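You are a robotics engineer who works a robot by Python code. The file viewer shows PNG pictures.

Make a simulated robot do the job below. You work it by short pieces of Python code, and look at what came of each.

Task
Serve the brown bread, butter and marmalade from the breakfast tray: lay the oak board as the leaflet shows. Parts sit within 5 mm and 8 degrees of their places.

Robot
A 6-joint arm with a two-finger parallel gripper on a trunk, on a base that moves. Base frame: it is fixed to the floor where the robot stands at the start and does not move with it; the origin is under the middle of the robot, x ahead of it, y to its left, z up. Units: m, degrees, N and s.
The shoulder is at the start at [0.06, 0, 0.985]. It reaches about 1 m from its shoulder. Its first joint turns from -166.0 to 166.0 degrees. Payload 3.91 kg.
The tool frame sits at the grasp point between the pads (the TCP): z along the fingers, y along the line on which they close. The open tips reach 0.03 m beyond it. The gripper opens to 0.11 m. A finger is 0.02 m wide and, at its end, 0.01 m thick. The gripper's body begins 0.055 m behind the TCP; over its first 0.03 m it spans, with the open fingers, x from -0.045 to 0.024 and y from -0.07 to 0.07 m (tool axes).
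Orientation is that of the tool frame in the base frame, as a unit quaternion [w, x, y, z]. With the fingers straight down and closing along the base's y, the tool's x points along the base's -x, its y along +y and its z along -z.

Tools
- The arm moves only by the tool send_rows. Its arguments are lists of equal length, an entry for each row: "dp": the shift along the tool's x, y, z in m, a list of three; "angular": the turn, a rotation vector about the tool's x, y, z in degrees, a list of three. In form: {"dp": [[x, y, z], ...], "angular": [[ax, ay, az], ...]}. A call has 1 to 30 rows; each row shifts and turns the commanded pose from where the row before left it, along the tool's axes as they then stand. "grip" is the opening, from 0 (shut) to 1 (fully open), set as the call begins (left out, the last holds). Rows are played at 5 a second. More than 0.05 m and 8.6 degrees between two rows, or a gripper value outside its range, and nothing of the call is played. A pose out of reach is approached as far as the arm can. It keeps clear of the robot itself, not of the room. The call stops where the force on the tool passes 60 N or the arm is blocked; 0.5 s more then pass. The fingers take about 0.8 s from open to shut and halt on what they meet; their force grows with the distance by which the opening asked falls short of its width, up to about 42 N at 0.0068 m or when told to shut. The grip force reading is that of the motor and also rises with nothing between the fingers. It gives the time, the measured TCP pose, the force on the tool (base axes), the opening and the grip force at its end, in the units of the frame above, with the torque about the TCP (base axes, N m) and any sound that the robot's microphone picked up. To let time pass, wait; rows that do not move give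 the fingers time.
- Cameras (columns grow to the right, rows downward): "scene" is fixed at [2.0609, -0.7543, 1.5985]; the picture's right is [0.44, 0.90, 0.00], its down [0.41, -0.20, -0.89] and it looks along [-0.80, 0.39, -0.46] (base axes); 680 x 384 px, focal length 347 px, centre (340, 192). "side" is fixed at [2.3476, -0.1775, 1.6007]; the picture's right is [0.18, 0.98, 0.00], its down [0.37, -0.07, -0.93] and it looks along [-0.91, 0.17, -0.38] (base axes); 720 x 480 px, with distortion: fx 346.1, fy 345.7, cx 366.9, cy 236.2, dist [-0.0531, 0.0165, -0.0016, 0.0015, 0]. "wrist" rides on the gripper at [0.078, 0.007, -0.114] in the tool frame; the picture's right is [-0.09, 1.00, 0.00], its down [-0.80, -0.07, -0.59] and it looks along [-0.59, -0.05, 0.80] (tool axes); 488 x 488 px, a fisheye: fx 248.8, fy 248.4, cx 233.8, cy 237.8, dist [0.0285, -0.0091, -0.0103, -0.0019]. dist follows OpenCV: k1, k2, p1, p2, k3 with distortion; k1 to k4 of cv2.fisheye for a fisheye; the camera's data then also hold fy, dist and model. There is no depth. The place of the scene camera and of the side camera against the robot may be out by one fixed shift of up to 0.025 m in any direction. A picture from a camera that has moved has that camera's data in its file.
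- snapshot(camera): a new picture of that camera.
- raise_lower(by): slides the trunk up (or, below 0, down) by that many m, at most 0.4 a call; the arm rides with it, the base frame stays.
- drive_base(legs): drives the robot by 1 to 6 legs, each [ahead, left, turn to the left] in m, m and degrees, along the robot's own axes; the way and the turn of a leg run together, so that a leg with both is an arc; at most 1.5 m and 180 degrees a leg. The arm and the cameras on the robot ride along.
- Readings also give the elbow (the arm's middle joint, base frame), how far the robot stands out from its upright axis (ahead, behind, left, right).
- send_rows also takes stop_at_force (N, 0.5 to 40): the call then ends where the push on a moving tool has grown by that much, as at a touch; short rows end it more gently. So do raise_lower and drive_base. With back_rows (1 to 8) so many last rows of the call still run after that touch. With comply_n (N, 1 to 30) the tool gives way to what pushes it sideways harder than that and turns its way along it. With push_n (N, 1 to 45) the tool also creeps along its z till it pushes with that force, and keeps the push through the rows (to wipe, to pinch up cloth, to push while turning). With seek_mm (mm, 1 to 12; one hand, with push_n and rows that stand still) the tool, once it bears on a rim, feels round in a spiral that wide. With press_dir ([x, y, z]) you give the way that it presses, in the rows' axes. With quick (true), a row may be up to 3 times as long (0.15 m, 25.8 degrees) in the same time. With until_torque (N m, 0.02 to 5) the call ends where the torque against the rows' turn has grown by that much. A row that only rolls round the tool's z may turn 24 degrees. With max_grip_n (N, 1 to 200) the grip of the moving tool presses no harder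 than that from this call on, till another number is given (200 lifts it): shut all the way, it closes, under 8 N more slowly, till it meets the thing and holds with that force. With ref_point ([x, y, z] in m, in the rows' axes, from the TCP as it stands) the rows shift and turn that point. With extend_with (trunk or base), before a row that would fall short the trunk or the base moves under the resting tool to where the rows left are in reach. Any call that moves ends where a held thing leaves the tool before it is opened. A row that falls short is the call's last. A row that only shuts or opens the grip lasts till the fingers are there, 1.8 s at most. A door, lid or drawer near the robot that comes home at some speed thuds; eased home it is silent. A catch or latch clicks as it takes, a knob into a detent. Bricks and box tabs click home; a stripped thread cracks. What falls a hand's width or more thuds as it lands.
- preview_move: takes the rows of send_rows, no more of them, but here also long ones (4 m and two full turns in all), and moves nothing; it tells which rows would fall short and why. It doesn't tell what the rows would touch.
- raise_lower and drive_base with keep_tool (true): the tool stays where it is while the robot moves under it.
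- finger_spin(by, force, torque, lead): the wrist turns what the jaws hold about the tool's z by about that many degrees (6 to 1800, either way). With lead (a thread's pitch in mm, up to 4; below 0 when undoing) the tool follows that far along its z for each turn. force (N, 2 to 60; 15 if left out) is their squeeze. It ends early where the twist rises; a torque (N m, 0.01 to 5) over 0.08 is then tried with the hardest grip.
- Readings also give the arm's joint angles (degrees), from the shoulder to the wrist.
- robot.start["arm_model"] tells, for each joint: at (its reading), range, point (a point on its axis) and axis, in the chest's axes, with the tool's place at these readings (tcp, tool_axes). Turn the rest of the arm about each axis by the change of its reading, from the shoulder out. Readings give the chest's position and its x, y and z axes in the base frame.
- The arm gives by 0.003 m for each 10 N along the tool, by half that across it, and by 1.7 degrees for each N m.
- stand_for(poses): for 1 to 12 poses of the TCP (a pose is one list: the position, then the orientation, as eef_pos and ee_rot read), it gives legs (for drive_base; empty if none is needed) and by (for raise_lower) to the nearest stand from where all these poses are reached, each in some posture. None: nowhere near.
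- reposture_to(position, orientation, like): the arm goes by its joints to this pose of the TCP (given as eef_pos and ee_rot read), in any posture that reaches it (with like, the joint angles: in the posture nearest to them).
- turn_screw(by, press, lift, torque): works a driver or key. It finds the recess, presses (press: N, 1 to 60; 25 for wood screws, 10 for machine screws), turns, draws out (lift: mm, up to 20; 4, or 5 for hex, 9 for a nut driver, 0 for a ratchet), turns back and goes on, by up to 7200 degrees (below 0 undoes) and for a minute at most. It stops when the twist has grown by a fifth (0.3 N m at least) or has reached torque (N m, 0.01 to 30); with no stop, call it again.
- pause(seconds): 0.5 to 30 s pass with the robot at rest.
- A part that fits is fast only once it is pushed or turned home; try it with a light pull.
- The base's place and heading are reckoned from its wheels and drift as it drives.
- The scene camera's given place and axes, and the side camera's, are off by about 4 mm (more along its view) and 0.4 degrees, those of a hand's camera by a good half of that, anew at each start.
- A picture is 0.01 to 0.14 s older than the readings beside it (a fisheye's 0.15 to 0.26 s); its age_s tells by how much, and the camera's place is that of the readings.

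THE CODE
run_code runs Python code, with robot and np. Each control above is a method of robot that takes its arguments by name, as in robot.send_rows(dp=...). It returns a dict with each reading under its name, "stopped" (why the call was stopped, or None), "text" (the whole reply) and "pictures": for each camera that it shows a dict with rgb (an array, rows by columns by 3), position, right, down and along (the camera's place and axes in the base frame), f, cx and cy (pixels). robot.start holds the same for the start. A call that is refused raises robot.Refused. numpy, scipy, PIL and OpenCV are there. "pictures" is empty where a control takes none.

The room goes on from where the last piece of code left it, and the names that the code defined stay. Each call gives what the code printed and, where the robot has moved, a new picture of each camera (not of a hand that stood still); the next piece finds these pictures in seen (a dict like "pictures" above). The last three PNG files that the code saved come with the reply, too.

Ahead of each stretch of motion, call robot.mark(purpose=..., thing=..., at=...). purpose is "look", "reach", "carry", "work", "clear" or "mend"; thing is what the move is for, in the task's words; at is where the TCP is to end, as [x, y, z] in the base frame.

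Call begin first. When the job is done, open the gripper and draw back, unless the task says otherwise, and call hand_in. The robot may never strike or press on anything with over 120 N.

Request:
begin()

```text
The code runs in /workdir/runs/start0.
t: 0.0
eef_pos: [0.4877, -0.1449, 1.1031]
ee_rot: [-0.001, 0.001, 1.0, 0.0]
ft_force: [1.0, -0.4, 0.8]
ft_torque: [0.0, 0.0, 0.02]
finger_gap: 0.1098
grip_force: 0.1
joint angles: [10.5, 19.5, 0.0, 78.3, 0.0, 82.2, -10.5]
elbow: [0.1537, -0.0181, 1.4107]
trunk travel left (down, up): [-0.4, 0.14]
robot x, y, heading: [-0.0025, 0.0021, -0.3]
stands out: [0.539, 0.28, 0.28, 0.28]
chest position: [0.0002, -0.0006, 0.9852]
chest axes: [[1.0, 0.0, -0.0007], [0.0, 1.0, 0.0003], [0.0007, -0.0003, 1.0]]
at 0 s; pictures: scene, wrist, side
```

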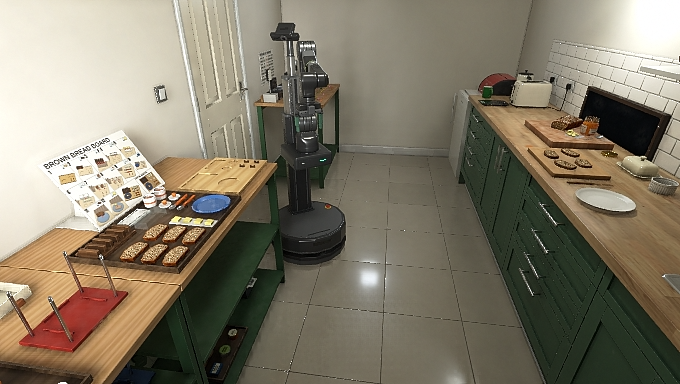

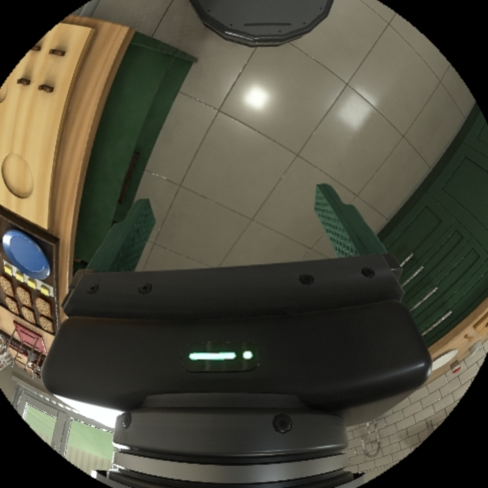

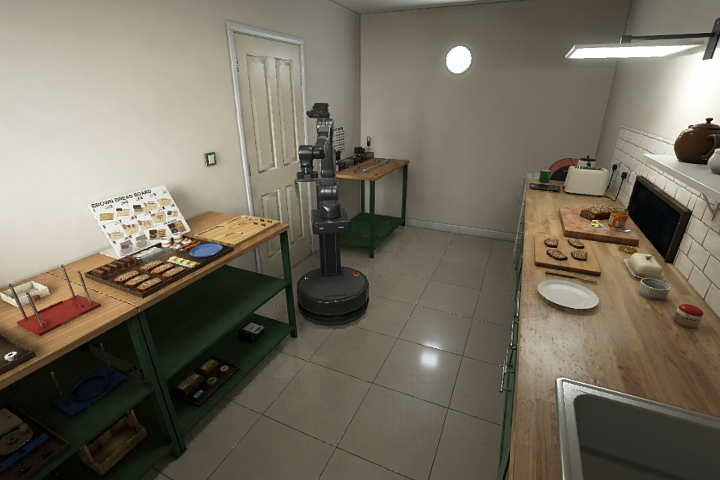

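```python
from PIL import Image
import cv2, json
print(robot.start.keys())
print(robot.start['arm_model'])
for k,v in robot.start['pictures'].items():
    print(k,{a:(b if a!='rgb' else b.shape) for a,b in v.items()})
def crop(p,box,s,name):
    im=Image.fromarray(p['rgb'] if isinstance(p,dict) else p).crop(box)
    im=im.resize((int(im.width*s),int(im.height*s)),Image.LANCZOS); im.save(name)
P0=robot.start['pictures']
crop(P0['scene'],(30,120,290,290),5,'a.png')
crop(P0['scene'],(35,125,175,235),9,'b.png')
crop(P0['side'],(70,175,300,310),6,'c.png')
```

```text
dict_keys(['stopped', 'text', 't', 'eef_pos', 'ee_rot', 'ft_force', 'ft_torque', 'finger_gap', 'grip_force', 'joint angles', 'elbow', 'trunk travel left (down, up)', 'robot x, y, heading', 'stands out', 'chest position', 'chest axes', 'pictures', 'arm_model'])
{'at': [10.53, 19.52, 0.0, 78.33, 0.0, 82.16, -10.53], 'range': [[-164.0, 164.0], [-84.0, 118.0], [0.0, 0.0], [2.0, 152.0], [-164.0, 164.0], [-115.0, 115.0], [-172.0, 172.0]], 'point': [[0.0594, 0.0003, -0.1798], [0.0593, 0.0003, 0.0002], [0.1016, -0.0075, 0.1218], [0.1539, -0.0172, 0.4222], [0.2594, -0.0368, 0.3571], [0.486, -0.1451, 0.3239], [0.486, -0.1452, 0.2539]], 'axis': [[0.0007, -0.0003, -1.0], [0.1828, 0.9832, -0.0002], [0.0, 0.0, 0.0], [0.1828, 0.9832, -0.0002], [0.9741, -0.1811, -0.1357], [0.1828, 0.9832, -0.0003], [0.0007, -0.0004, -1.0]], 'slides': [False, False, False, False, False, False, False], 'tcp': [0.4861, -0.1452, 0.1189], 'tool_axes': [[-1.0, 0.0, -0.0007], [0.0, 1.0, -0.0004], [0.0007, -0.0004, -1.0]]}
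scene {'position': array([ 2.0609, -0.7543,  1.5985]), 'right': array([0.4397, 0.8981, 0.    ]), 'down': array([ 0.4141, -0.2027, -0.8874]), 'along': array([-0.797 ,  0.3902, -0.4611]), 'f': 346.7, 'cx': 340.0, 'cy': 192.0, 'age_s': 0.119, 'rgb': (384, 680, 3)}
wrist {'position': array([ 0.412 , -0.1389,  1.2169]), 'right': array([ 8.660e-02,  9.962e-01, -8.000e-04]), 'down': array([ 0.8017, -0.0692,  0.5937]), 'along': array([ 0.5914, -0.052 , -0.8048]), 'f': 248.8, 'cx': 233.8, 'cy': 237.8, 'fy': 248.4, 'dist': array([ 0.0285, -0.0091, -0.0103, -0.0019]), 'model': 'fisheye', 'age_s': 0.241, 'rgb': (488, 488, 3)}
side {'position': array([ 2.3476, -0.1775,  1.6007]), 'right': array([0.1802, 0.9836, 0.    ]), 'down': array([ 0.3715, -0.0681, -0.9259]), 'along': array([-0.9108,  0.1669, -0.3777]), 'f': 346.1, 'cx': 366.9, 'cy': 236.2, 'fy': 345.7, 'dist': array([-0.0531,  0.0165, -0.0016,  0.0015,  0.    ]), 'model': 'radial', 'age_s': 0.091, 'rgb': (480, 720, 3)}
at 0 s; pictures: a.png, b.png, c.png
```

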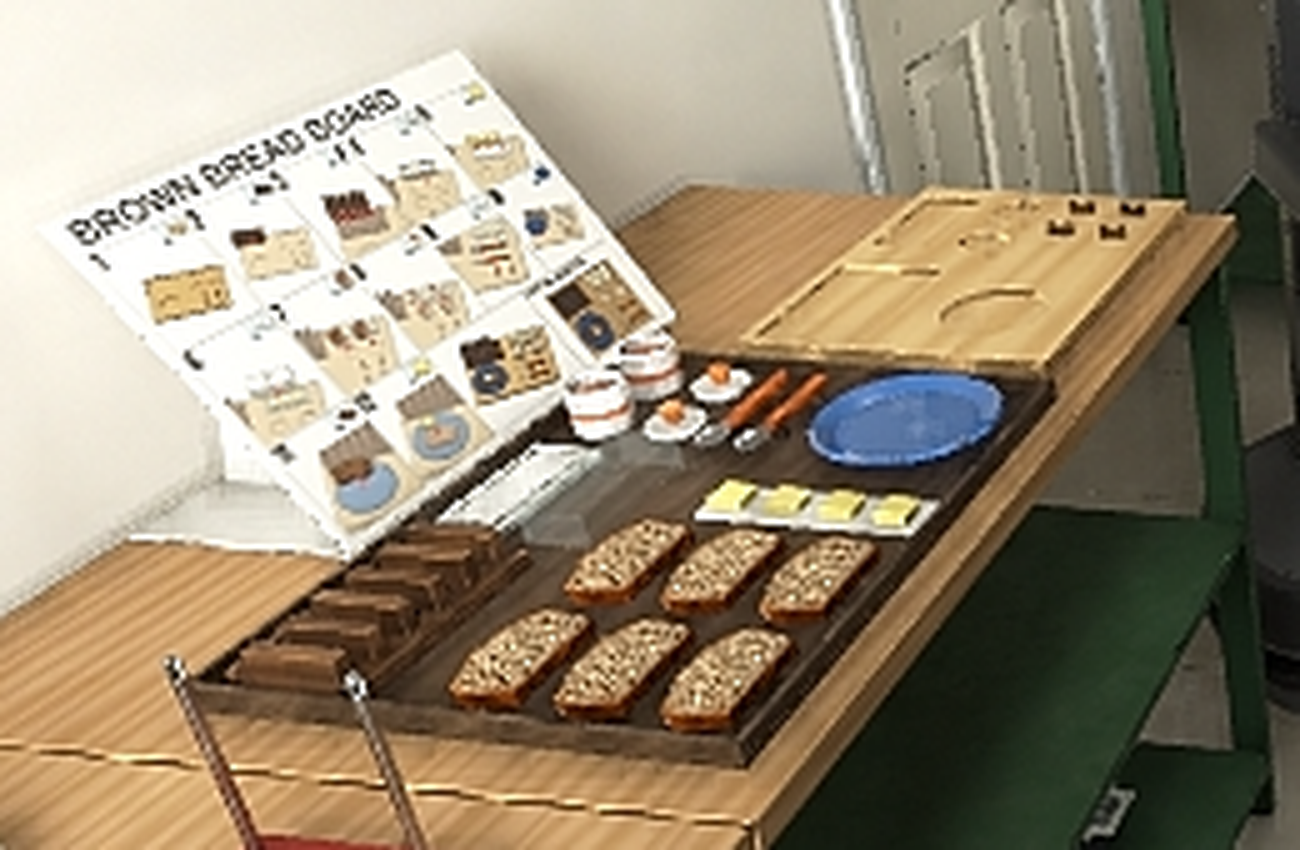

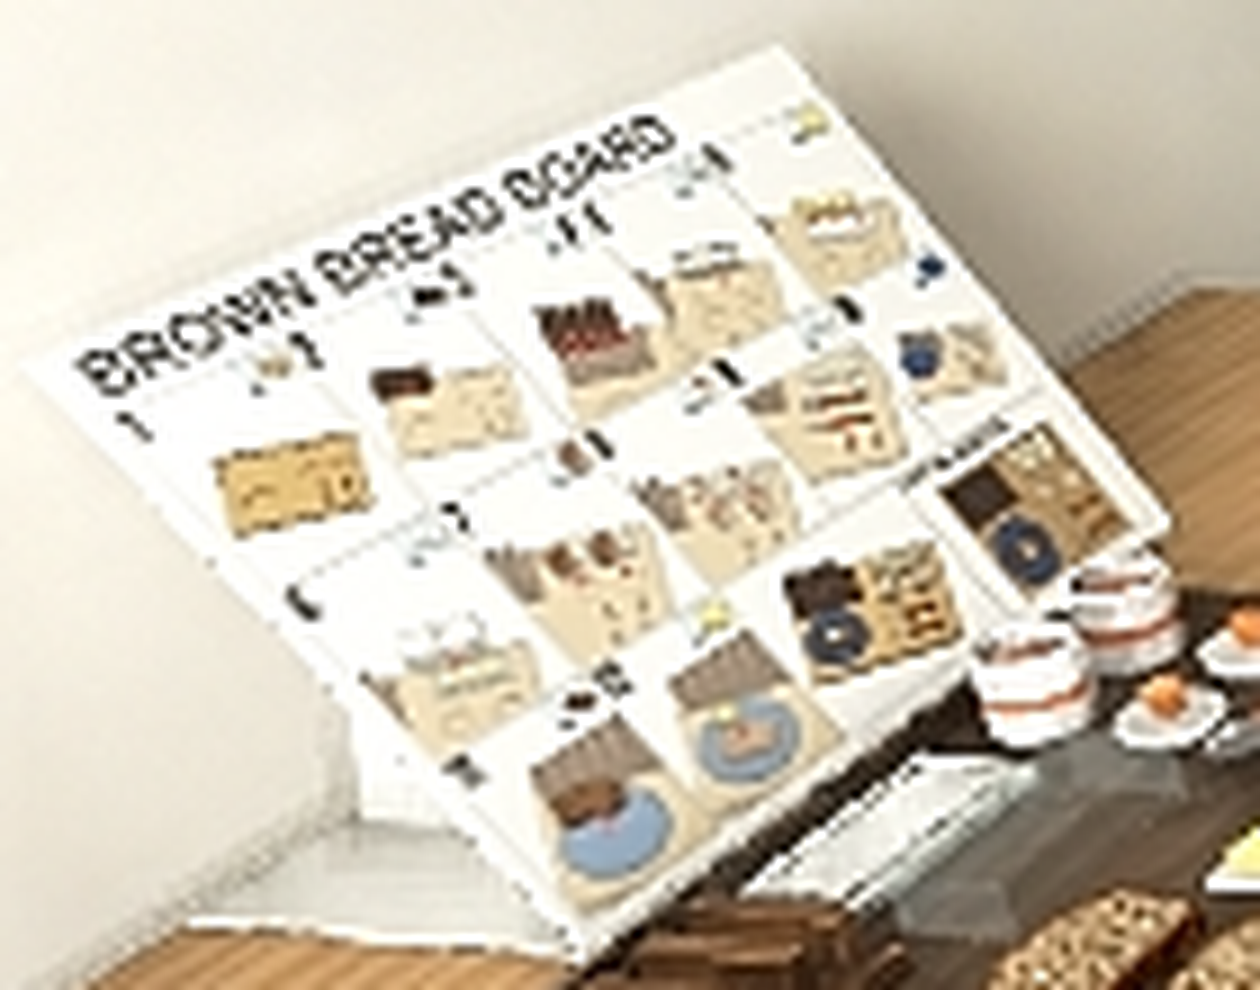

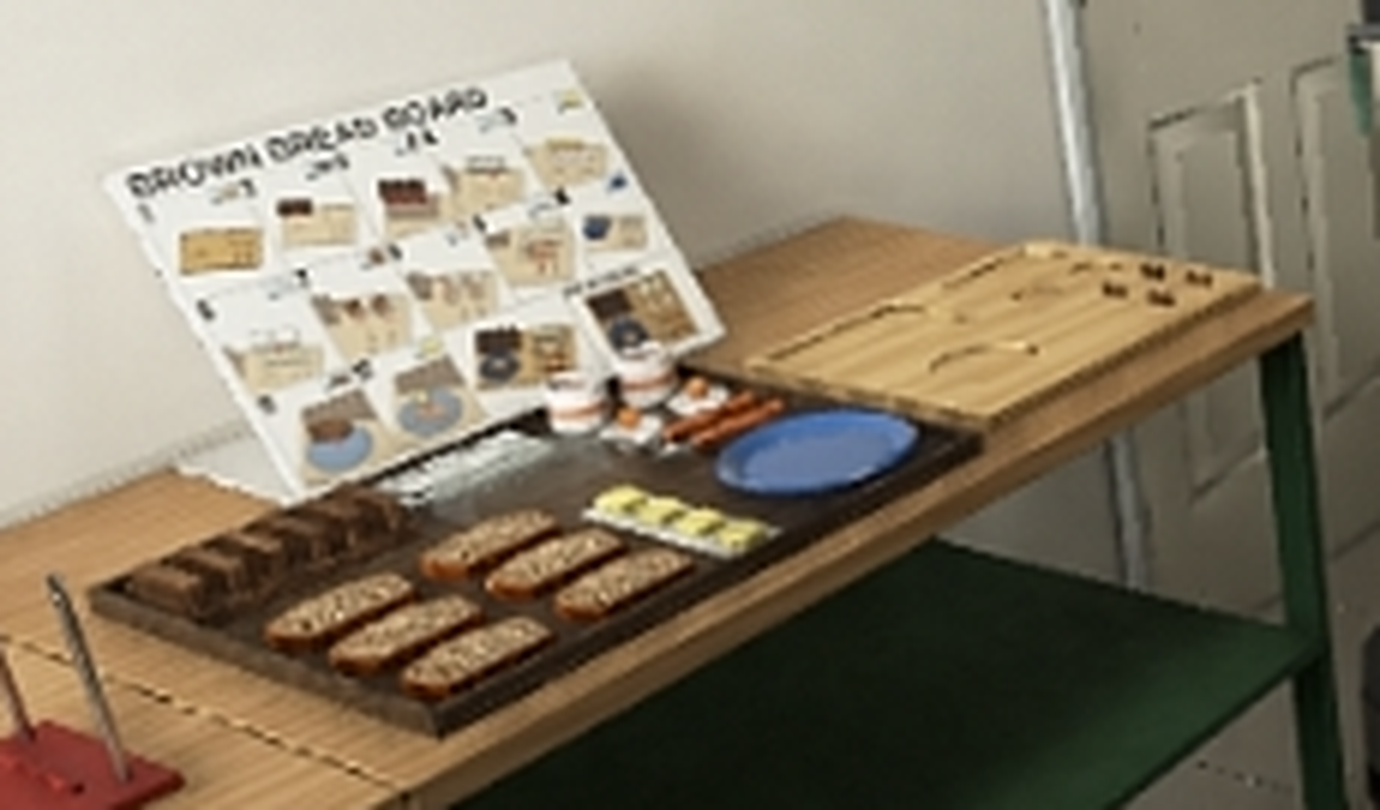

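```python
from scipy.spatial.transform import Rotation as Rot
def Kd(p):
    K=np.array([[p['f'],0,p['cx']],[0,p.get('fy',p['f']),p['cy']],[0,0,1.]])
    return K,np.array(p.get('dist',np.zeros(5)),float)
def camR(p):
    R=np.array([p['right'],p['down'],p['along']],float).T
    u,s,vt=np.linalg.svd(R); return u@vt
def rays(p,uv):
    uv=np.array(uv,float).reshape(-1,2); K,d=Kd(p)
    if p.get('model')=='fisheye':
        x=(uv[:,0]-K[0,2])/K[0,0]; y=(uv[:,1]-K[1,2])/K[1,1]; rd=np.hypot(x,y)+1e-12
        th=rd.copy()
        for i in range(30):
            t2=th*th; f=th*(1+d[0]*t2+d[1]*t2**2+d[2]*t2**3+d[3]*t2**4)-rd
            fp=1+3*d[0]*t2+5*d[1]*t2**2+7*d[2]*t2**3+9*d[3]*t2**4
            th=th-f/fp
        v=np.c_[np.sin(th)*x/rd,np.sin(th)*y/rd,np.cos(th)]
    else:
        n=cv2.undistortPoints(uv.reshape(-1,1,2),K,d).reshape(-1,2)
        v=np.c_[n,np.ones(len(n))]; v/=np.linalg.norm(v,axis=1)[:,None]
    return v@camR(p).T
def proj(p,X):
    X=np.array(X,float); sh=X.shape[:-1]; X=X.reshape(-1,3); K,d=Kd(p)
    c=(X-p['position'])@camR(p)
    if p.get('model')=='fisheye':
        r=np.hypot(c[:,0],c[:,1])+1e-12; th=np.arctan2(r,c[:,2]); t2=th*th
        rd=th*(1+d[0]*t2+d[1]*t2**2+d[2]*t2**3+d[3]*t2**4)
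        rd=np.where(th>1.35,10,rd)
        uv=np.c_[K[0,0]*rd*c[:,0]/r+K[0,2],K[1,1]*rd*c[:,1]/r+K[1,2]]
    else:
        x=c[:,0]/c[:,2]; y=c[:,1]/c[:,2]; r2=x*x+y*y
        k=1+d[0]*r2+d[1]*r2*r2+d[4]*r2**3
        xd=x*k+2*d[2]*x*y+d[3]*(r2+2*x*x); yd=y*k+d[2]*(r2+2*y*y)+2*d[3]*x*y
        uv=np.c_[K[0,0]*xd+K[0,2],K[1,1]*yd+K[1,2]]
    return uv.reshape(sh+(2,))
def onz(p,uv,z):
    v=rays(p,uv); t=(z-p['position'][2])/v[:,2]; return p['position']+v*t[:,None]
def tri(obs):
    A=np.zeros((3,3)); b=np.zeros(3)
    for p,uv in obs:
        v=rays(p,uv)[0]; M=np.eye(3)-np.outer(v,v); A+=M; b+=M@p['position']
    X=np.linalg.solve(A,b)
    return X,[np.round(proj(p,X)-np.array(uv),1) for p,uv in obs]
np.set_printoptions(precision=4,suppress=True,linewidth=150)
sa=lambda x,y:(30+x/5-.5,120+y/5-.5)
sc=lambda x,y:(70+x/6-.5,175+y/6-.5)
for n,a,c in [('table corner',(1238,217),(1312,298)),('table back',(690,184),(845,216)),('tray near',(742,740),(436,708)),('tray back near',(185,682),(92,594)),('tray far',(1053,378),(981,434)),
 ('board fl',(1043,362),(992,417)),('board fr',(1186,201),(1260,280)),('board br',(930,187),(1028,240)),('board bl',(742,342),(745,364)),
 ('leaf tl',(37,228),(101,174)),('leaf tr',(461,49),(568,59)),('leaf br',(677,318),(725,332)),('leaf bl',(348,560),(297,503)),('post top',(174,662),(55,580))]:
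    print(n,*tri([(P0['scene'],sa(*a)),(P0['side'],sc(*c))]))
```

```text
table corner [ 0.3443 -0.2937  0.877 ] [array([ 0. , -1.1]), array([-0.1,  1. ])]
table back [-0.0119 -0.8231  0.8814] [array([-0. , -1.2]), array([-0.1,  1. ])]
tray near [ 1.082  -0.8324  0.9006] [array([ 0.1, -1.2]), array([-0.3,  0.9])]
tray back near [ 0.8639 -1.1527  0.8992] [array([ 0. , -0.3]), array([-0.1,  0.2])]
tray far [ 0.6715 -0.558   0.894 ] [array([ 0. , -0.8]), array([-0.1,  0.7])]
board fl [ 0.6238 -0.5577  0.8883] [array([ 0., -1.]), array([-0.1,  0.8])]
board fr [ 0.3244 -0.344   0.8949] [array([-0. , -0.7]), array([-0.1,  0.6])]
board br [ 0.1929 -0.5883  0.908 ] [array([-0. , -0.9]), array([-0.1,  0.8])]
board bl [ 0.4878 -0.7959  0.9001] [array([ 0. , -1.1]), array([-0.1,  0.9])]
leaf tl [ 0.6284 -1.2     1.1424] [array([-0.1, -2. ]), array([-0.2,  1.4])]
leaf tr [ 0.2836 -0.9677  1.1399] [array([-0.1, -1.5]), array([-0.1,  1.1])]
leaf br [ 0.3708 -0.848   0.8873] [array([ 0. , -1.6]), array([-0.2,  1.3])]
leaf bl [ 0.7238 -1.0773  0.8934] [array([ 0.2, -1.8]), array([-0.4,  1.4])]
post top [ 0.9115 -1.1394  0.9385] [array([-0.1,  1. ]), array([ 0.2, -0.7])]
at 0 s; pictures: none, as the robot has not moved
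```

```python
# table frame: a = to the right when facing the table, b = into the table
TH=np.radians(-123.8)
def setframe(th):
    global Fw,Rt,TR
    Fw=np.array([np.cos(th),np.sin(th),0]); Rt=np.array([np.sin(th),-np.cos(th),0]); TR=np.c_[Rt,Fw,[0,0,1]]
setframe(TH)
W=lambda x:np.array(x,float)@TR.T
T=lambda x:np.array(x,float)@TR
def ortho(p,a0,a1,b0,b1,z,s=2000,name=None,grid=0.05,ret=False):
    A,B=np.meshgrid(np.arange(a0,a1,1/s),np.arange(b1,b0,-1/s))
    uv=proj(p,W(np.dstack([A,B,np.full_like(A,z)]))).astype(np.float32)
    im=cv2.remap(p['rgb'],uv[...,0],uv[...,1],cv2.INTER_CUBIC)
    if grid:
        im=im.copy()
        for a in np.arange(np.ceil(a0/grid)*grid,a1,grid):
            x=int(round((a-a0)*s)); cv2.putText(im,'%.2f'%a,(x-14,12),0,0.4,(0,255,255),1)
            for b in np.arange(np.ceil(b0/grid)*grid,b1,grid):
                y=int(round((b1-b)*s)); cv2.drawMarker(im,(x,y),(0,255,255),cv2.MARKER_CROSS,7,1)
        for b in np.arange(np.ceil(b0/grid)*grid,b1,grid):
            cv2.putText(im,'%.2f'%b,(0,int((b1-b)*s)+4),0,0.4,(0,255,255),1)
    if name: Image.fromarray(im).save(name)
    return im
def avg(cam,n=8):
    ps=[robot.snapshot(camera=cam)['pictures'][cam] for i in range(n)]
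    p=dict(ps[-1]); p['rgb']=np.mean([q['rgb'] for q in ps],0).round().astype(np.uint8); return p
S0=avg('scene',4); D0=avg('side',4)
ortho(S0,-1.42,-0.40,0.0,0.6,0.89,1400,'a.png'); ortho(D0,-1.42,-0.40,0.0,0.6,0.89,1400,'b.png')
src=np.float32([sa(37,228),sa(461,49),sa(677,318),sa(348,560)])
H=cv2.getPerspectiveTransform(src,np.float32([[0,0],[1260,0],[1260,890],[0,890]]))
Image.fromarray(cv2.warpPerspective(S0['rgb'],H,(1260,890),flags=cv2.INTER_CUBIC)).save('c.png')
```

```text
at 0 s; pictures: a.png, b.png, c.png
```

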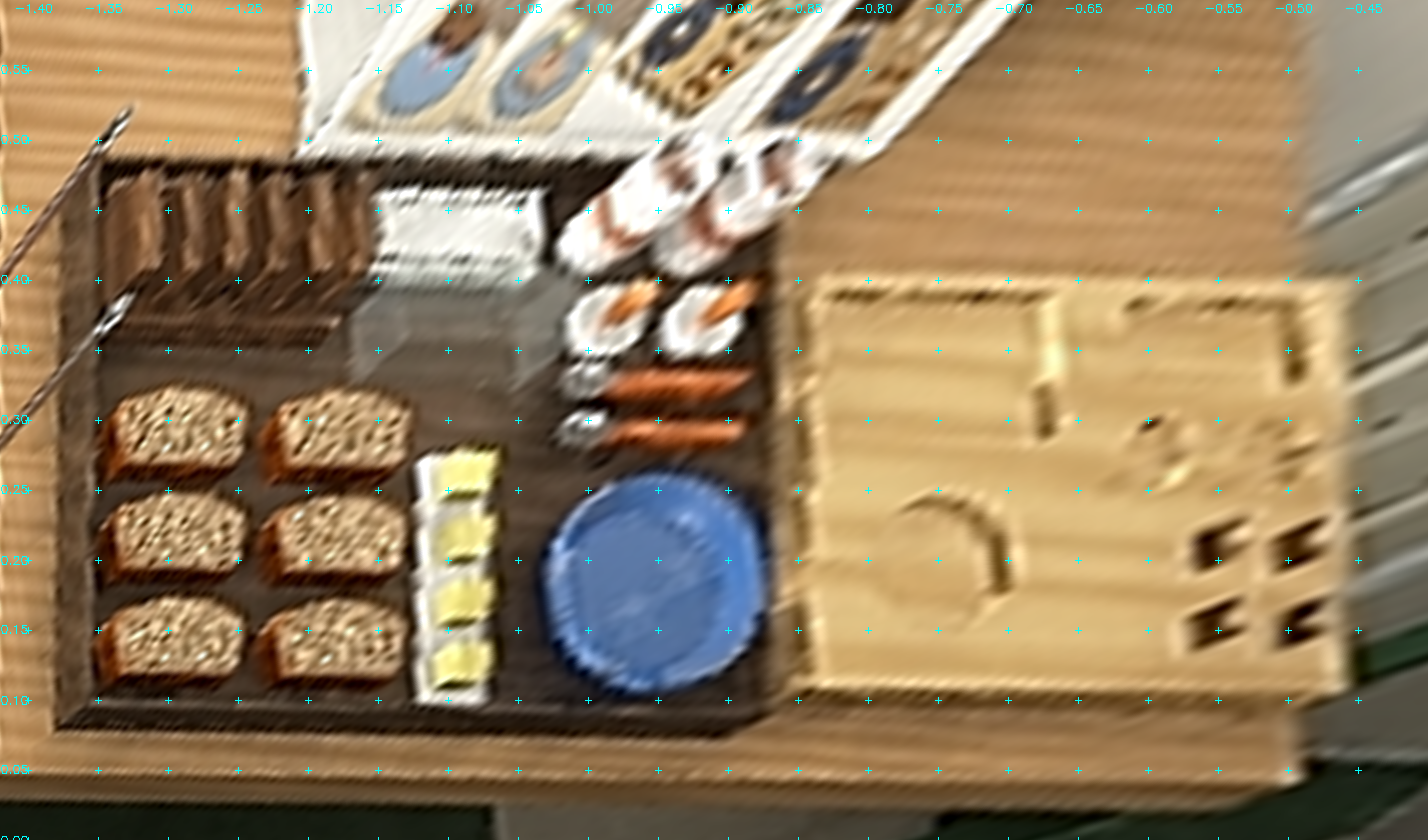

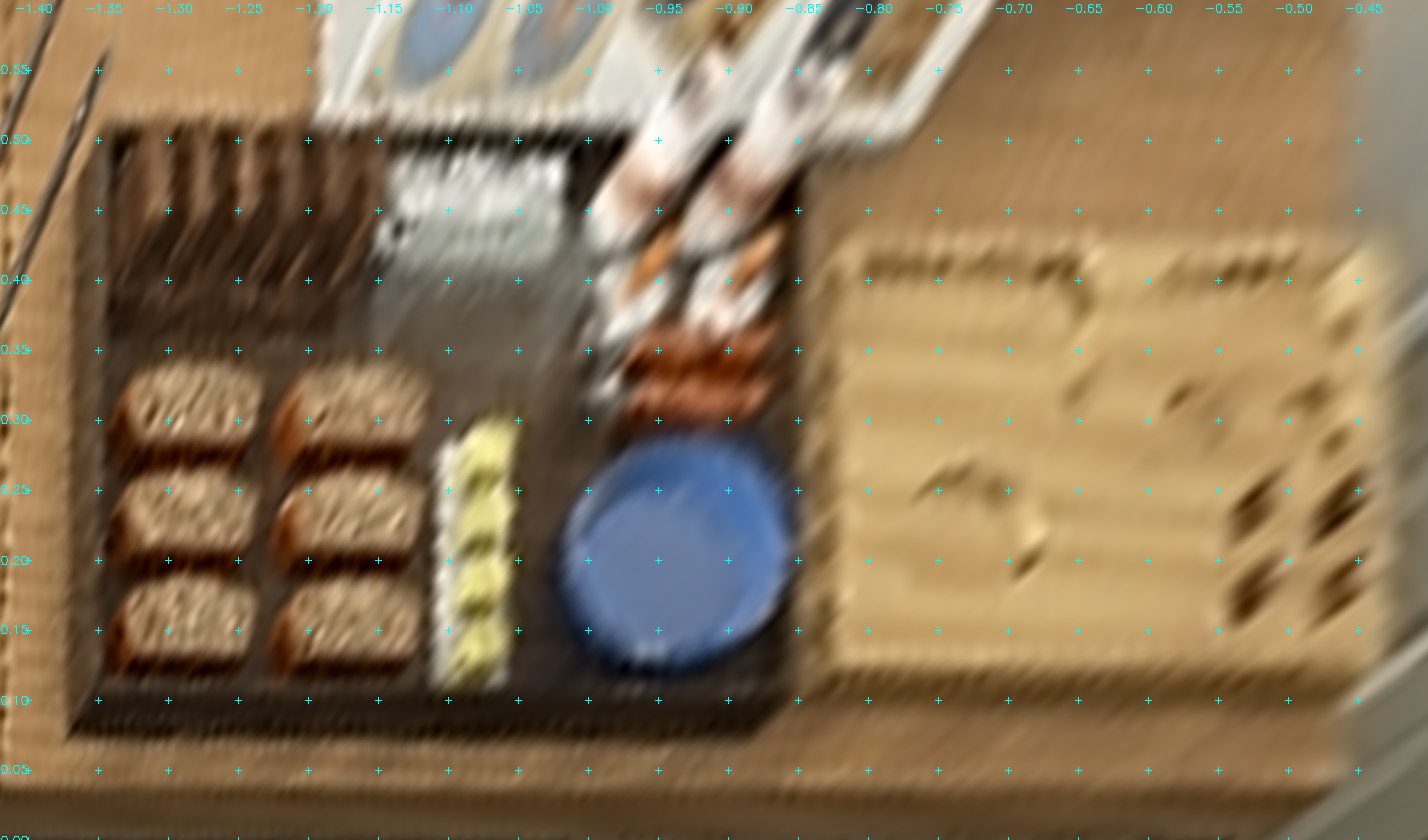

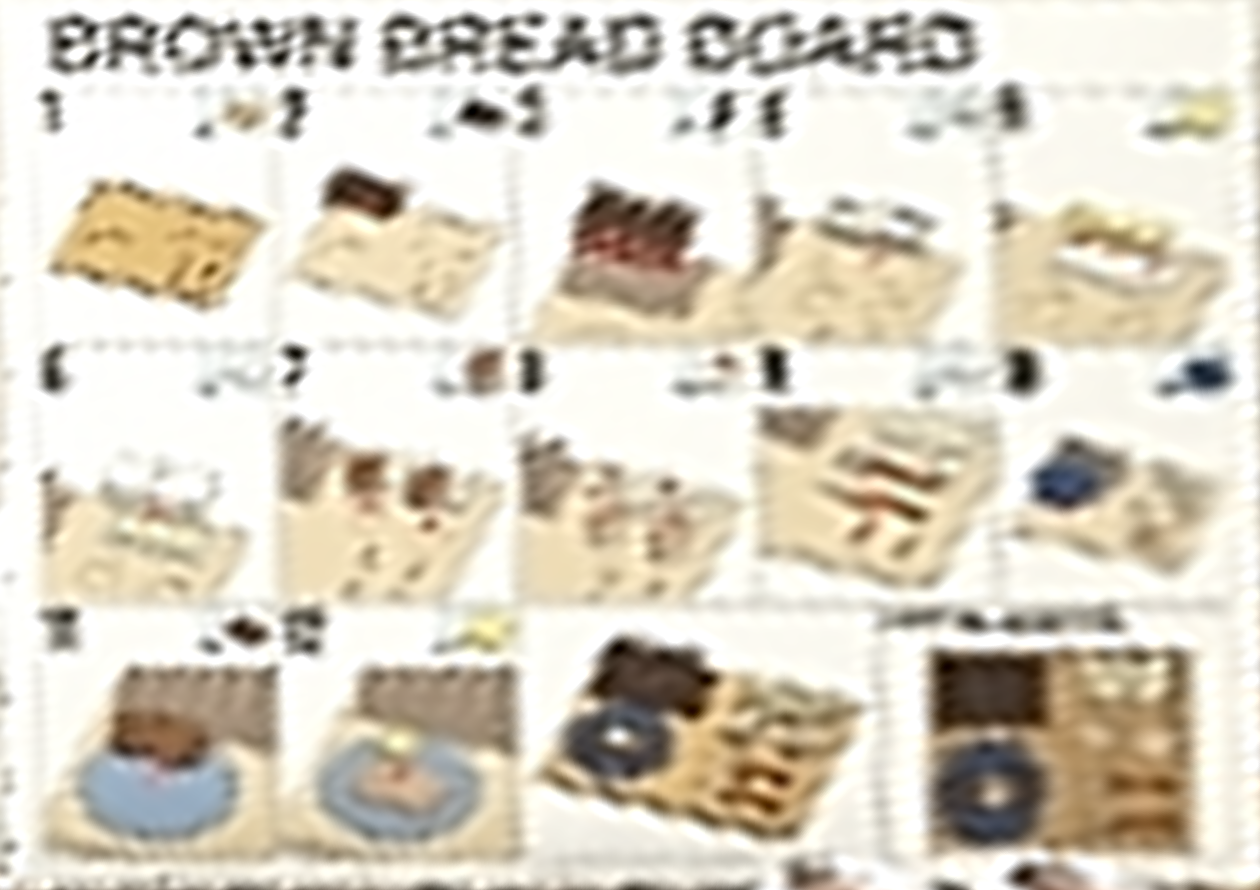

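```python
AM=robot.start['arm_model']
JA=np.array(AM['at']); JP=np.array(AM['point']); JX=np.array(AM['axis']); JR=np.array(AM['range']); ACT=[0,1,3,4,5,6]
R0=np.array(AM['tool_axes']).T; T0=np.array(AM['tcp'])
def fk(q):
    R=np.eye(3); t=np.zeros(3); pts=[]
    for i in range(7):
        pts.append(R@JP[i]+t)
        if i==2: continue
        Ri=Rot.from_rotvec(JX[i]/np.linalg.norm(JX[i])*np.radians(q[i]-JA[i])).as_matrix()
        t=t+R@(JP[i]-Ri@JP[i]); R=R@Ri
    return R@T0+t,R@R0,np.array(pts)
from scipy.optimize import least_squares
def ik(p,R,chest,q0=None):
    cp,cR=chest; pl=cR.T@(p-cp); Rl=cR.T@R
    q0=JA if q0 is None else np.array(q0)
    def f(x):
        q=np.zeros(7); q[ACT]=x; a,b,_=fk(q)
        return np.r_[(a-pl)*1000,Rot.from_matrix(b@Rl.T).as_rotvec()*200]
    x0=np.clip(q0[ACT],JR[ACT,0]+.01,JR[ACT,1]-.01)
    r=least_squares(f,x0,bounds=(JR[ACT,0],JR[ACT,1]),max_nfev=60)
    q=np.zeros(7); q[ACT]=r.x; return q,np.linalg.norm(r.fun)
def toolR(yaw=0,tilt=0,roll=0):
    # table-frame tool axes. yaw 0: tool x toward the robot, fingers close along a. tilt>0: fingers point away (toward tool -x)
    B=np.array([[0,-1,0],[-1,0,0],[0,0,-1.]]).T
    return Rot.from_euler('z',yaw,degrees=True).as_matrix()@B@Rot.from_euler('y',-tilt,degrees=True).as_matrix()@Rot.from_euler('x',roll,degrees=True).as_matrix()
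print(toolR(0,30), np.linalg.det(toolR()))
def chest_at(a,b,z): return W([a,b,z]),Rot.from_euler('z',TH).as_matrix()
for (sa_,sb_,sz) in [(-0.95,-0.28,1.11),(-1.0,-0.28,1.11)]:
    ch=chest_at(sa_,sb_,sz); print('stand',sa_,sb_,sz)
    for n,p,R in [('rack',(-1.26,.41,.92),toolR()),('dish',(-.57,.35,.90),toolR(90)),('plate',(-.96,.12,.9),toolR(90)),('sl far',(-1.30,.29,.89),toolR(0,-45)),('sl far30',(-1.30,.29,.89),toolR(0,-30)),('sl near',(-1.18,.14,.89),toolR(0,-45)),('sl near30',(-1.18,.14,.89),toolR(0,-30)),('put',(-.75,.33,.94),toolR(90,45)),('put',(-.75,.33,.94),toolR(-90,45)),('leaf',(-1.0,.42,1.08),toolR(0,40))]:
        q,e=ik(W(p),TR@R,ch); print(n,q.round(0),round(e,1))
Wr=P0['wrist']; ortho(Wr,-1.1,-0.40,0.0,0.45,0.88,1800,'a.png')
crop(Wr,(0,0,200,300),4,'b.png')
print(robot.stand_for(poses=[list(W([-1.0,0.42,0.95]))+list(np.roll(Rot.from_matrix(TR@toolR()).as_quat(),1))]))
```

```text
[[ 0.    -1.     0.   ]
 [-0.866  0.     0.5  ]
 [-0.5    0.    -0.866]] 1.0
stand -0.95 -0.28 1.11
rack [-31.  70.   0.  43.   0.  68.  31.] 0.0
dish [  28.   69.    0.   48.    0.   63. -118.] 0.0
plate [-13.  43.   0. 117.   0.  21. -77.] 0.0
sl far [-33.  83.   0.  25.  24. 111.  33.] 0.0
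sl far30 [-35.  74.   0.  39.  17.  92.  32.] 0.0
sl near [-31.  63.   0.  74.  21.  84.  20.] 0.0
sl near30 [-33.  57.   0.  83.  17.  67.  23.] 0.0
put [  28.   66.    0.   52.   39.   88. -128.] 0.0
put [  3.  59.   0.  87. -62.  53. 135.] 0.0
leaf [-12.  40.   0.  89. -32.  14.  40.] 0.0
stand -1.0 -0.28 1.11
rack [-28.  67.   0.  49.   0.  64.  28.] 0.0
dish [  32.   73.    0.   39.   -0.   68. -122.] 0.0
plate [ -4.  43.   0. 116.   0.  21. -86.] 0.0
sl far [-29.  79.   0.  33.  21. 108.  28.] 0.0
sl far30 [-31.  72.   0.  46.  15.  89.  27.] 0.0
sl near [-26.  62.   0.  78.  18.  82.  17.] 0.0
sl near30 [-28.  56.   0.  87.  15.  65.  19.] 0.0
put [  31.   69.    0.   45.   37.   93. -128.] 0.0
put [  8.  59.   0.  85. -65.  51. 132.] 0.0
leaf [ -7.  39.   0.  87. -18.  14.  23.] 0.0
{'stopped': None, 'text': 'legs: [[0.75, -0.225, 0.0], [0.0, 0.0, -30.0]]\nby: 0.1', 'legs': [[0.75, -0.225, 0.0], [0.0, 0.0, -30.0]], 'by': 0.1, 'pictures': {}}
at 0 s; pictures: scene, wrist, side, a.png, b.png
```

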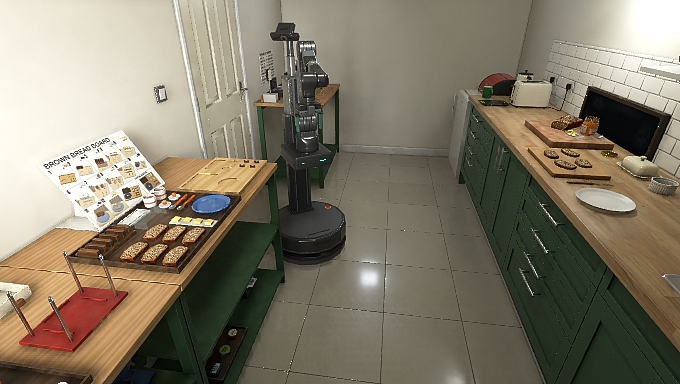

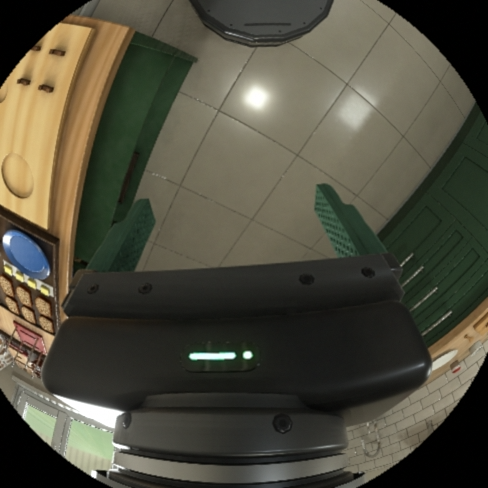

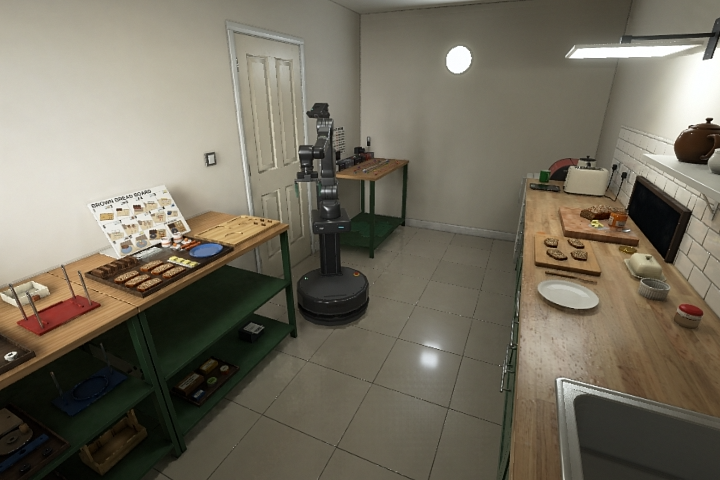

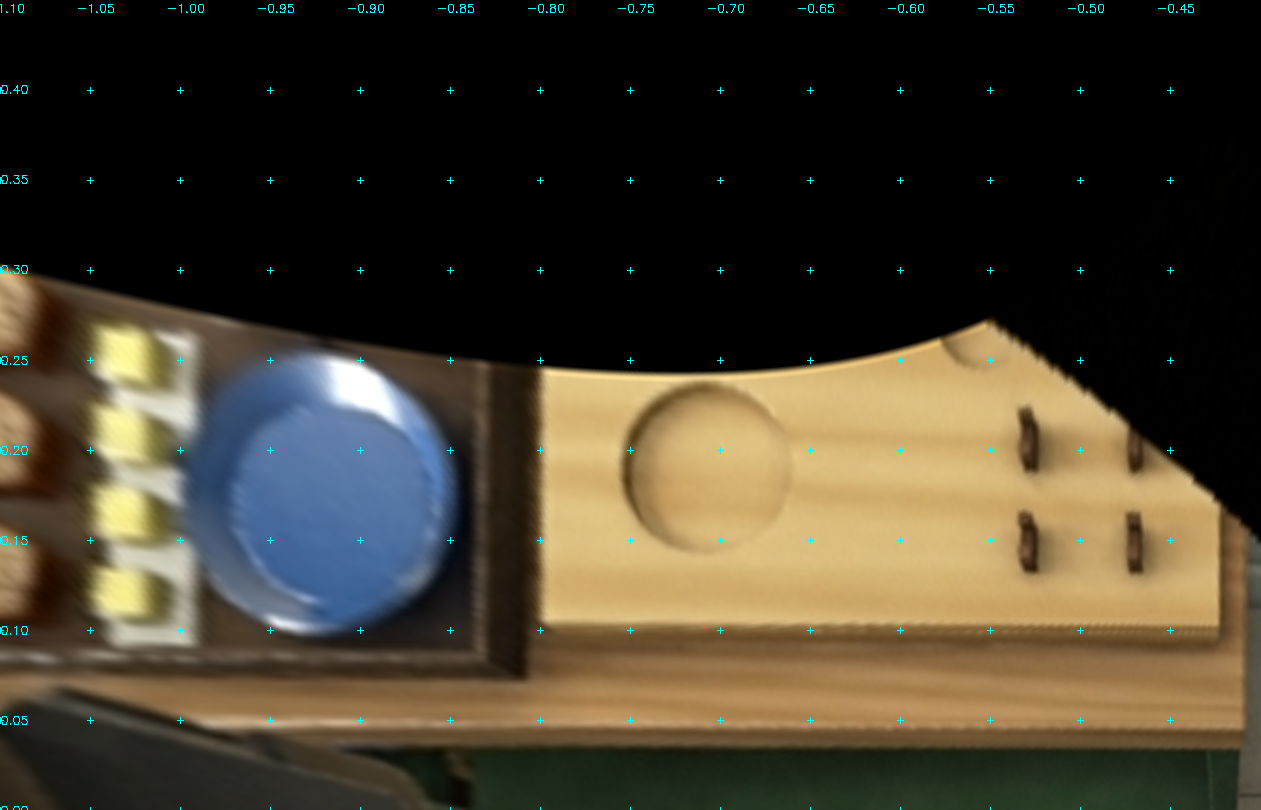

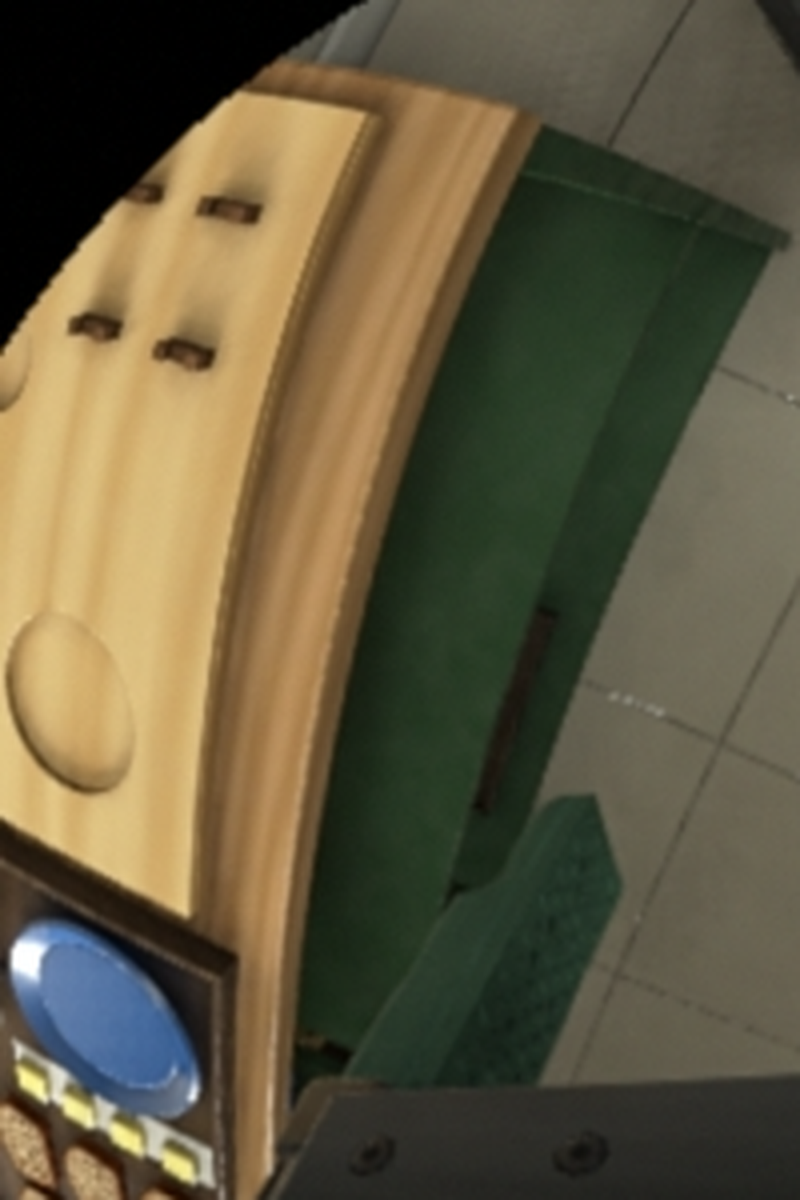

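```python
TH=np.radians(-124.1); setframe(TH)
print('counter foot',T(onz(S0,[(540,384),(465,185)],0.0)))
GOAL=W([-0.915,-0.28,0])[:2]
def arcleg(x,y,h,goal,hg):
    d=goal-np.array([x,y]); th=np.radians(hg-h); c=np.linalg.norm(d)
    L=c*(th/2)/np.sin(th/2); ang=np.arctan2(d[1],d[0])-th/2-np.radians(h)
    return [L*np.cos(ang),L*np.sin(ang),hg-h]
leg=np.array(arcleg(*robot.start['robot x, y, heading'],GOAL,-124.1)); print(leg)
robot.mark(purpose='reach',thing='breakfast tray',at=list(W([-0.77,0.21,1.10])))
r=robot.drive_base(legs=[list(leg/2)]); print(r['text'])
```

```text
counter foot [[-0.9441 -1.3416  0.    ]
 [ 1.2548 -1.3677  0.    ]]
[   0.8307    0.8318 -123.8   ]
t: 3.4
eef_pos: [0.6352, -0.364, 1.1026]
ee_rot: [0.0, 0.513, 0.858, 0.001]
ft_force: [0.0, 0.1, -0.4]
ft_torque: [0.03, 0.0, 0.02]
finger_gap: 0.1098
grip_force: 0.0
joint angles: [10.5, 19.6, 0.0, 78.2, 0.0, 82.3, -10.5]
elbow: [0.5898, -0.01, 1.4075]
trunk travel left (down, up): [-0.4, 0.14]
robot x, y, heading: [0.5349, 0.1369, -61.6]
stands out: [0.539, 0.28, 0.28, 0.28]
chest position: [0.5324, 0.1348, 0.9849]
chest axes: [[0.4736, -0.8807, -0.0006], [0.8807, 0.4736, 0.0006], [-0.0002, -0.0008, 1.0]]
cut short: leg 1
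at 3 s; pictures: scene, wrist, side
```

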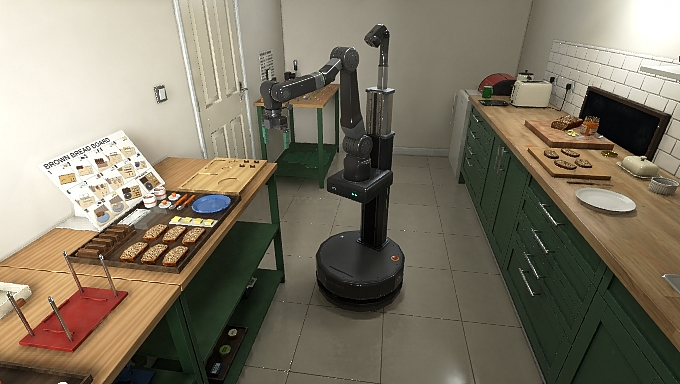

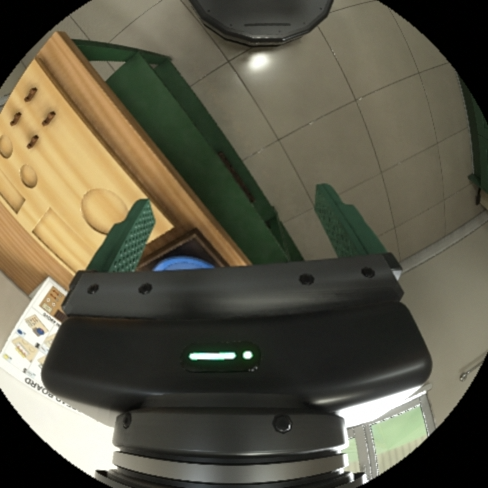

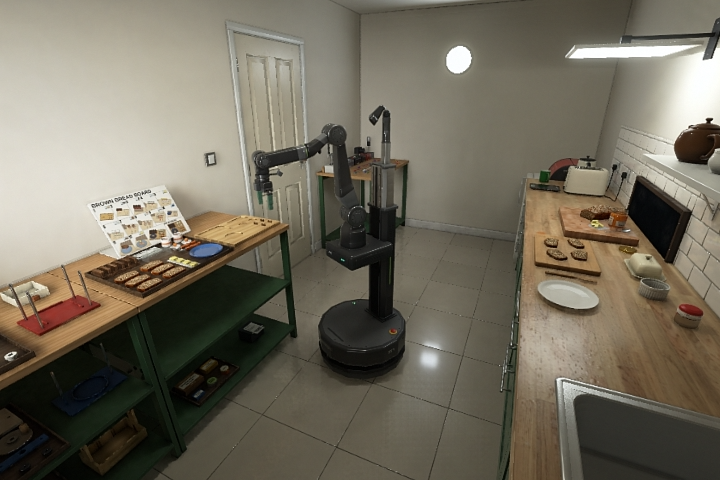

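```python
PICS={'w0':Wr,'w1':seen['wrist']}
leg=arcleg(*r['robot x, y, heading'],GOAL,-124.1); print(leg)
r=robot.drive_base(legs=[list(leg)]); print(r['text'])
```

```text
[np.float64(0.4191008357906689), np.float64(0.42061530429039196), -62.49999999999999]
t: 7.0
eef_pos: [0.5129, -0.6031, 1.103]
ee_rot: [-0.001, 0.882, 0.471, 0.0]
ft_force: [-1.2, -0.1, 0.8]
ft_torque: [0.03, -0.01, -0.01]
finger_gap: 0.1098
grip_force: 0.1
joint angles: [10.5, 19.6, 0.0, 78.2, 0.0, 82.3, -10.5]
elbow: [0.8052, -0.3987, 1.4059]
trunk travel left (down, up): [-0.4, 0.14]
robot x, y, heading: [0.9047, -0.2823, -123.7]
stands out: [0.539, 0.28, 0.28, 0.28]
chest position: [0.9048, -0.2805, 0.9843]
chest axes: [[-0.5566, -0.8308, -0.0008], [0.8308, -0.5566, 0.0003], [-0.0007, -0.0005, 1.0]]
cut short: leg 1
at 7 s; pictures: scene, wrist, side
```

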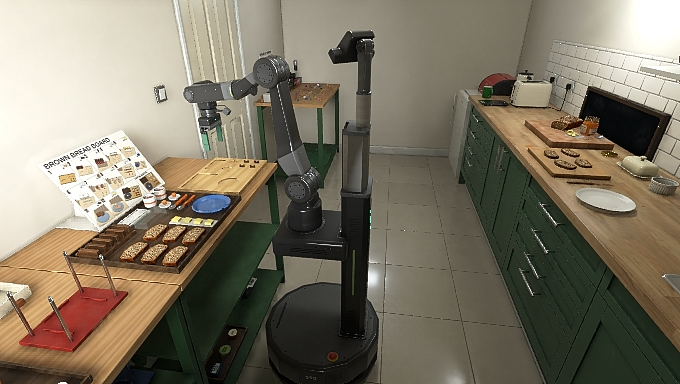

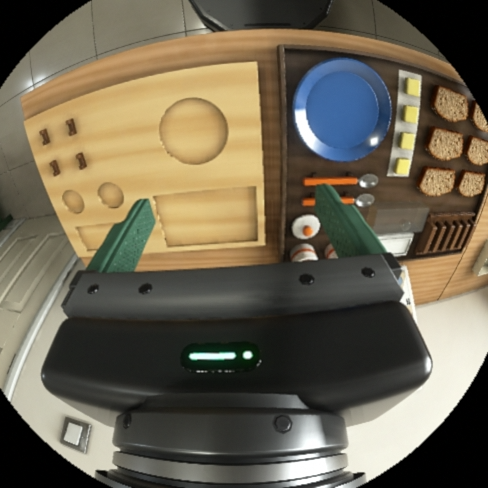

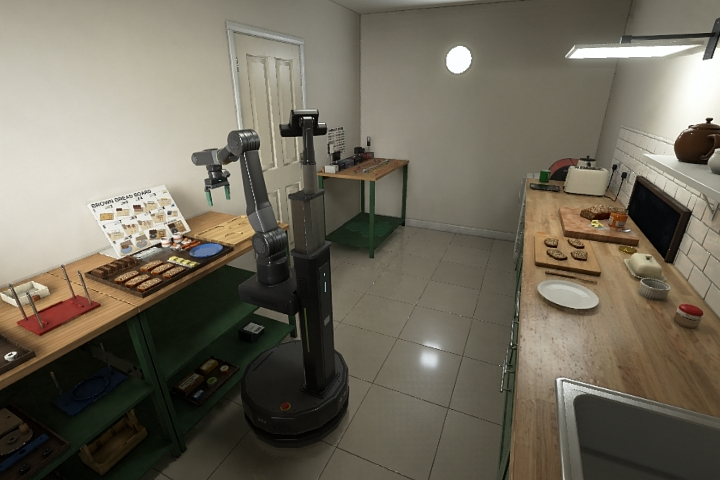

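```python
def snap(name,n=4):
    p=avg('wrist',n); PICS[name]=p; p['st']=dict((k,ST[k]) for k in ['eef_pos','ee_rot','finger_gap','joint angles']); return p
ST=r
p=snap('w2'); print(T(p['position']))
ortho(p,-1.35,-0.38,0.0,0.5,0.885,1500,'a.png')
robot.mark(purpose='reach',thing='breakfast tray',at=[0.513,-0.603,1.22])
ST=robot.raise_lower(by=0.12); print(ST['text'])
p=snap('w3'); ortho(p,-1.35,-0.38,0.0,0.5,0.885,1500,'b.png')
```

```text
[-0.77    0.1363  1.2164]
t: 9.1
eef_pos: [0.5119, -0.6047, 1.2225]
ee_rot: [-0.001, 0.882, 0.471, 0.0]
ft_force: [0.5, -0.1, -0.2]
ft_torque: [-0.04, 0.0, -0.02]
finger_gap: 0.1098
grip_force: 0.1
joint angles: [10.5, 19.5, 0.0, 78.4, 0.0, 82.2, -10.5]
elbow: [0.8063, -0.4002, 1.5235]
trunk travel left (down, up): [-0.52, 0.02]
robot x, y, heading: [0.9047, -0.2824, -123.7]
stands out: [0.539, 0.28, 0.28, 0.28]
chest position: [0.9053, -0.2807, 1.1044]
chest axes: [[-0.5565, -0.8308, -0.0007], [0.8308, -0.5565, 0.0004], [-0.0007, -0.0004, 1.0]]
at 9 s; pictures: scene, wrist, side, a.png, b.png
```

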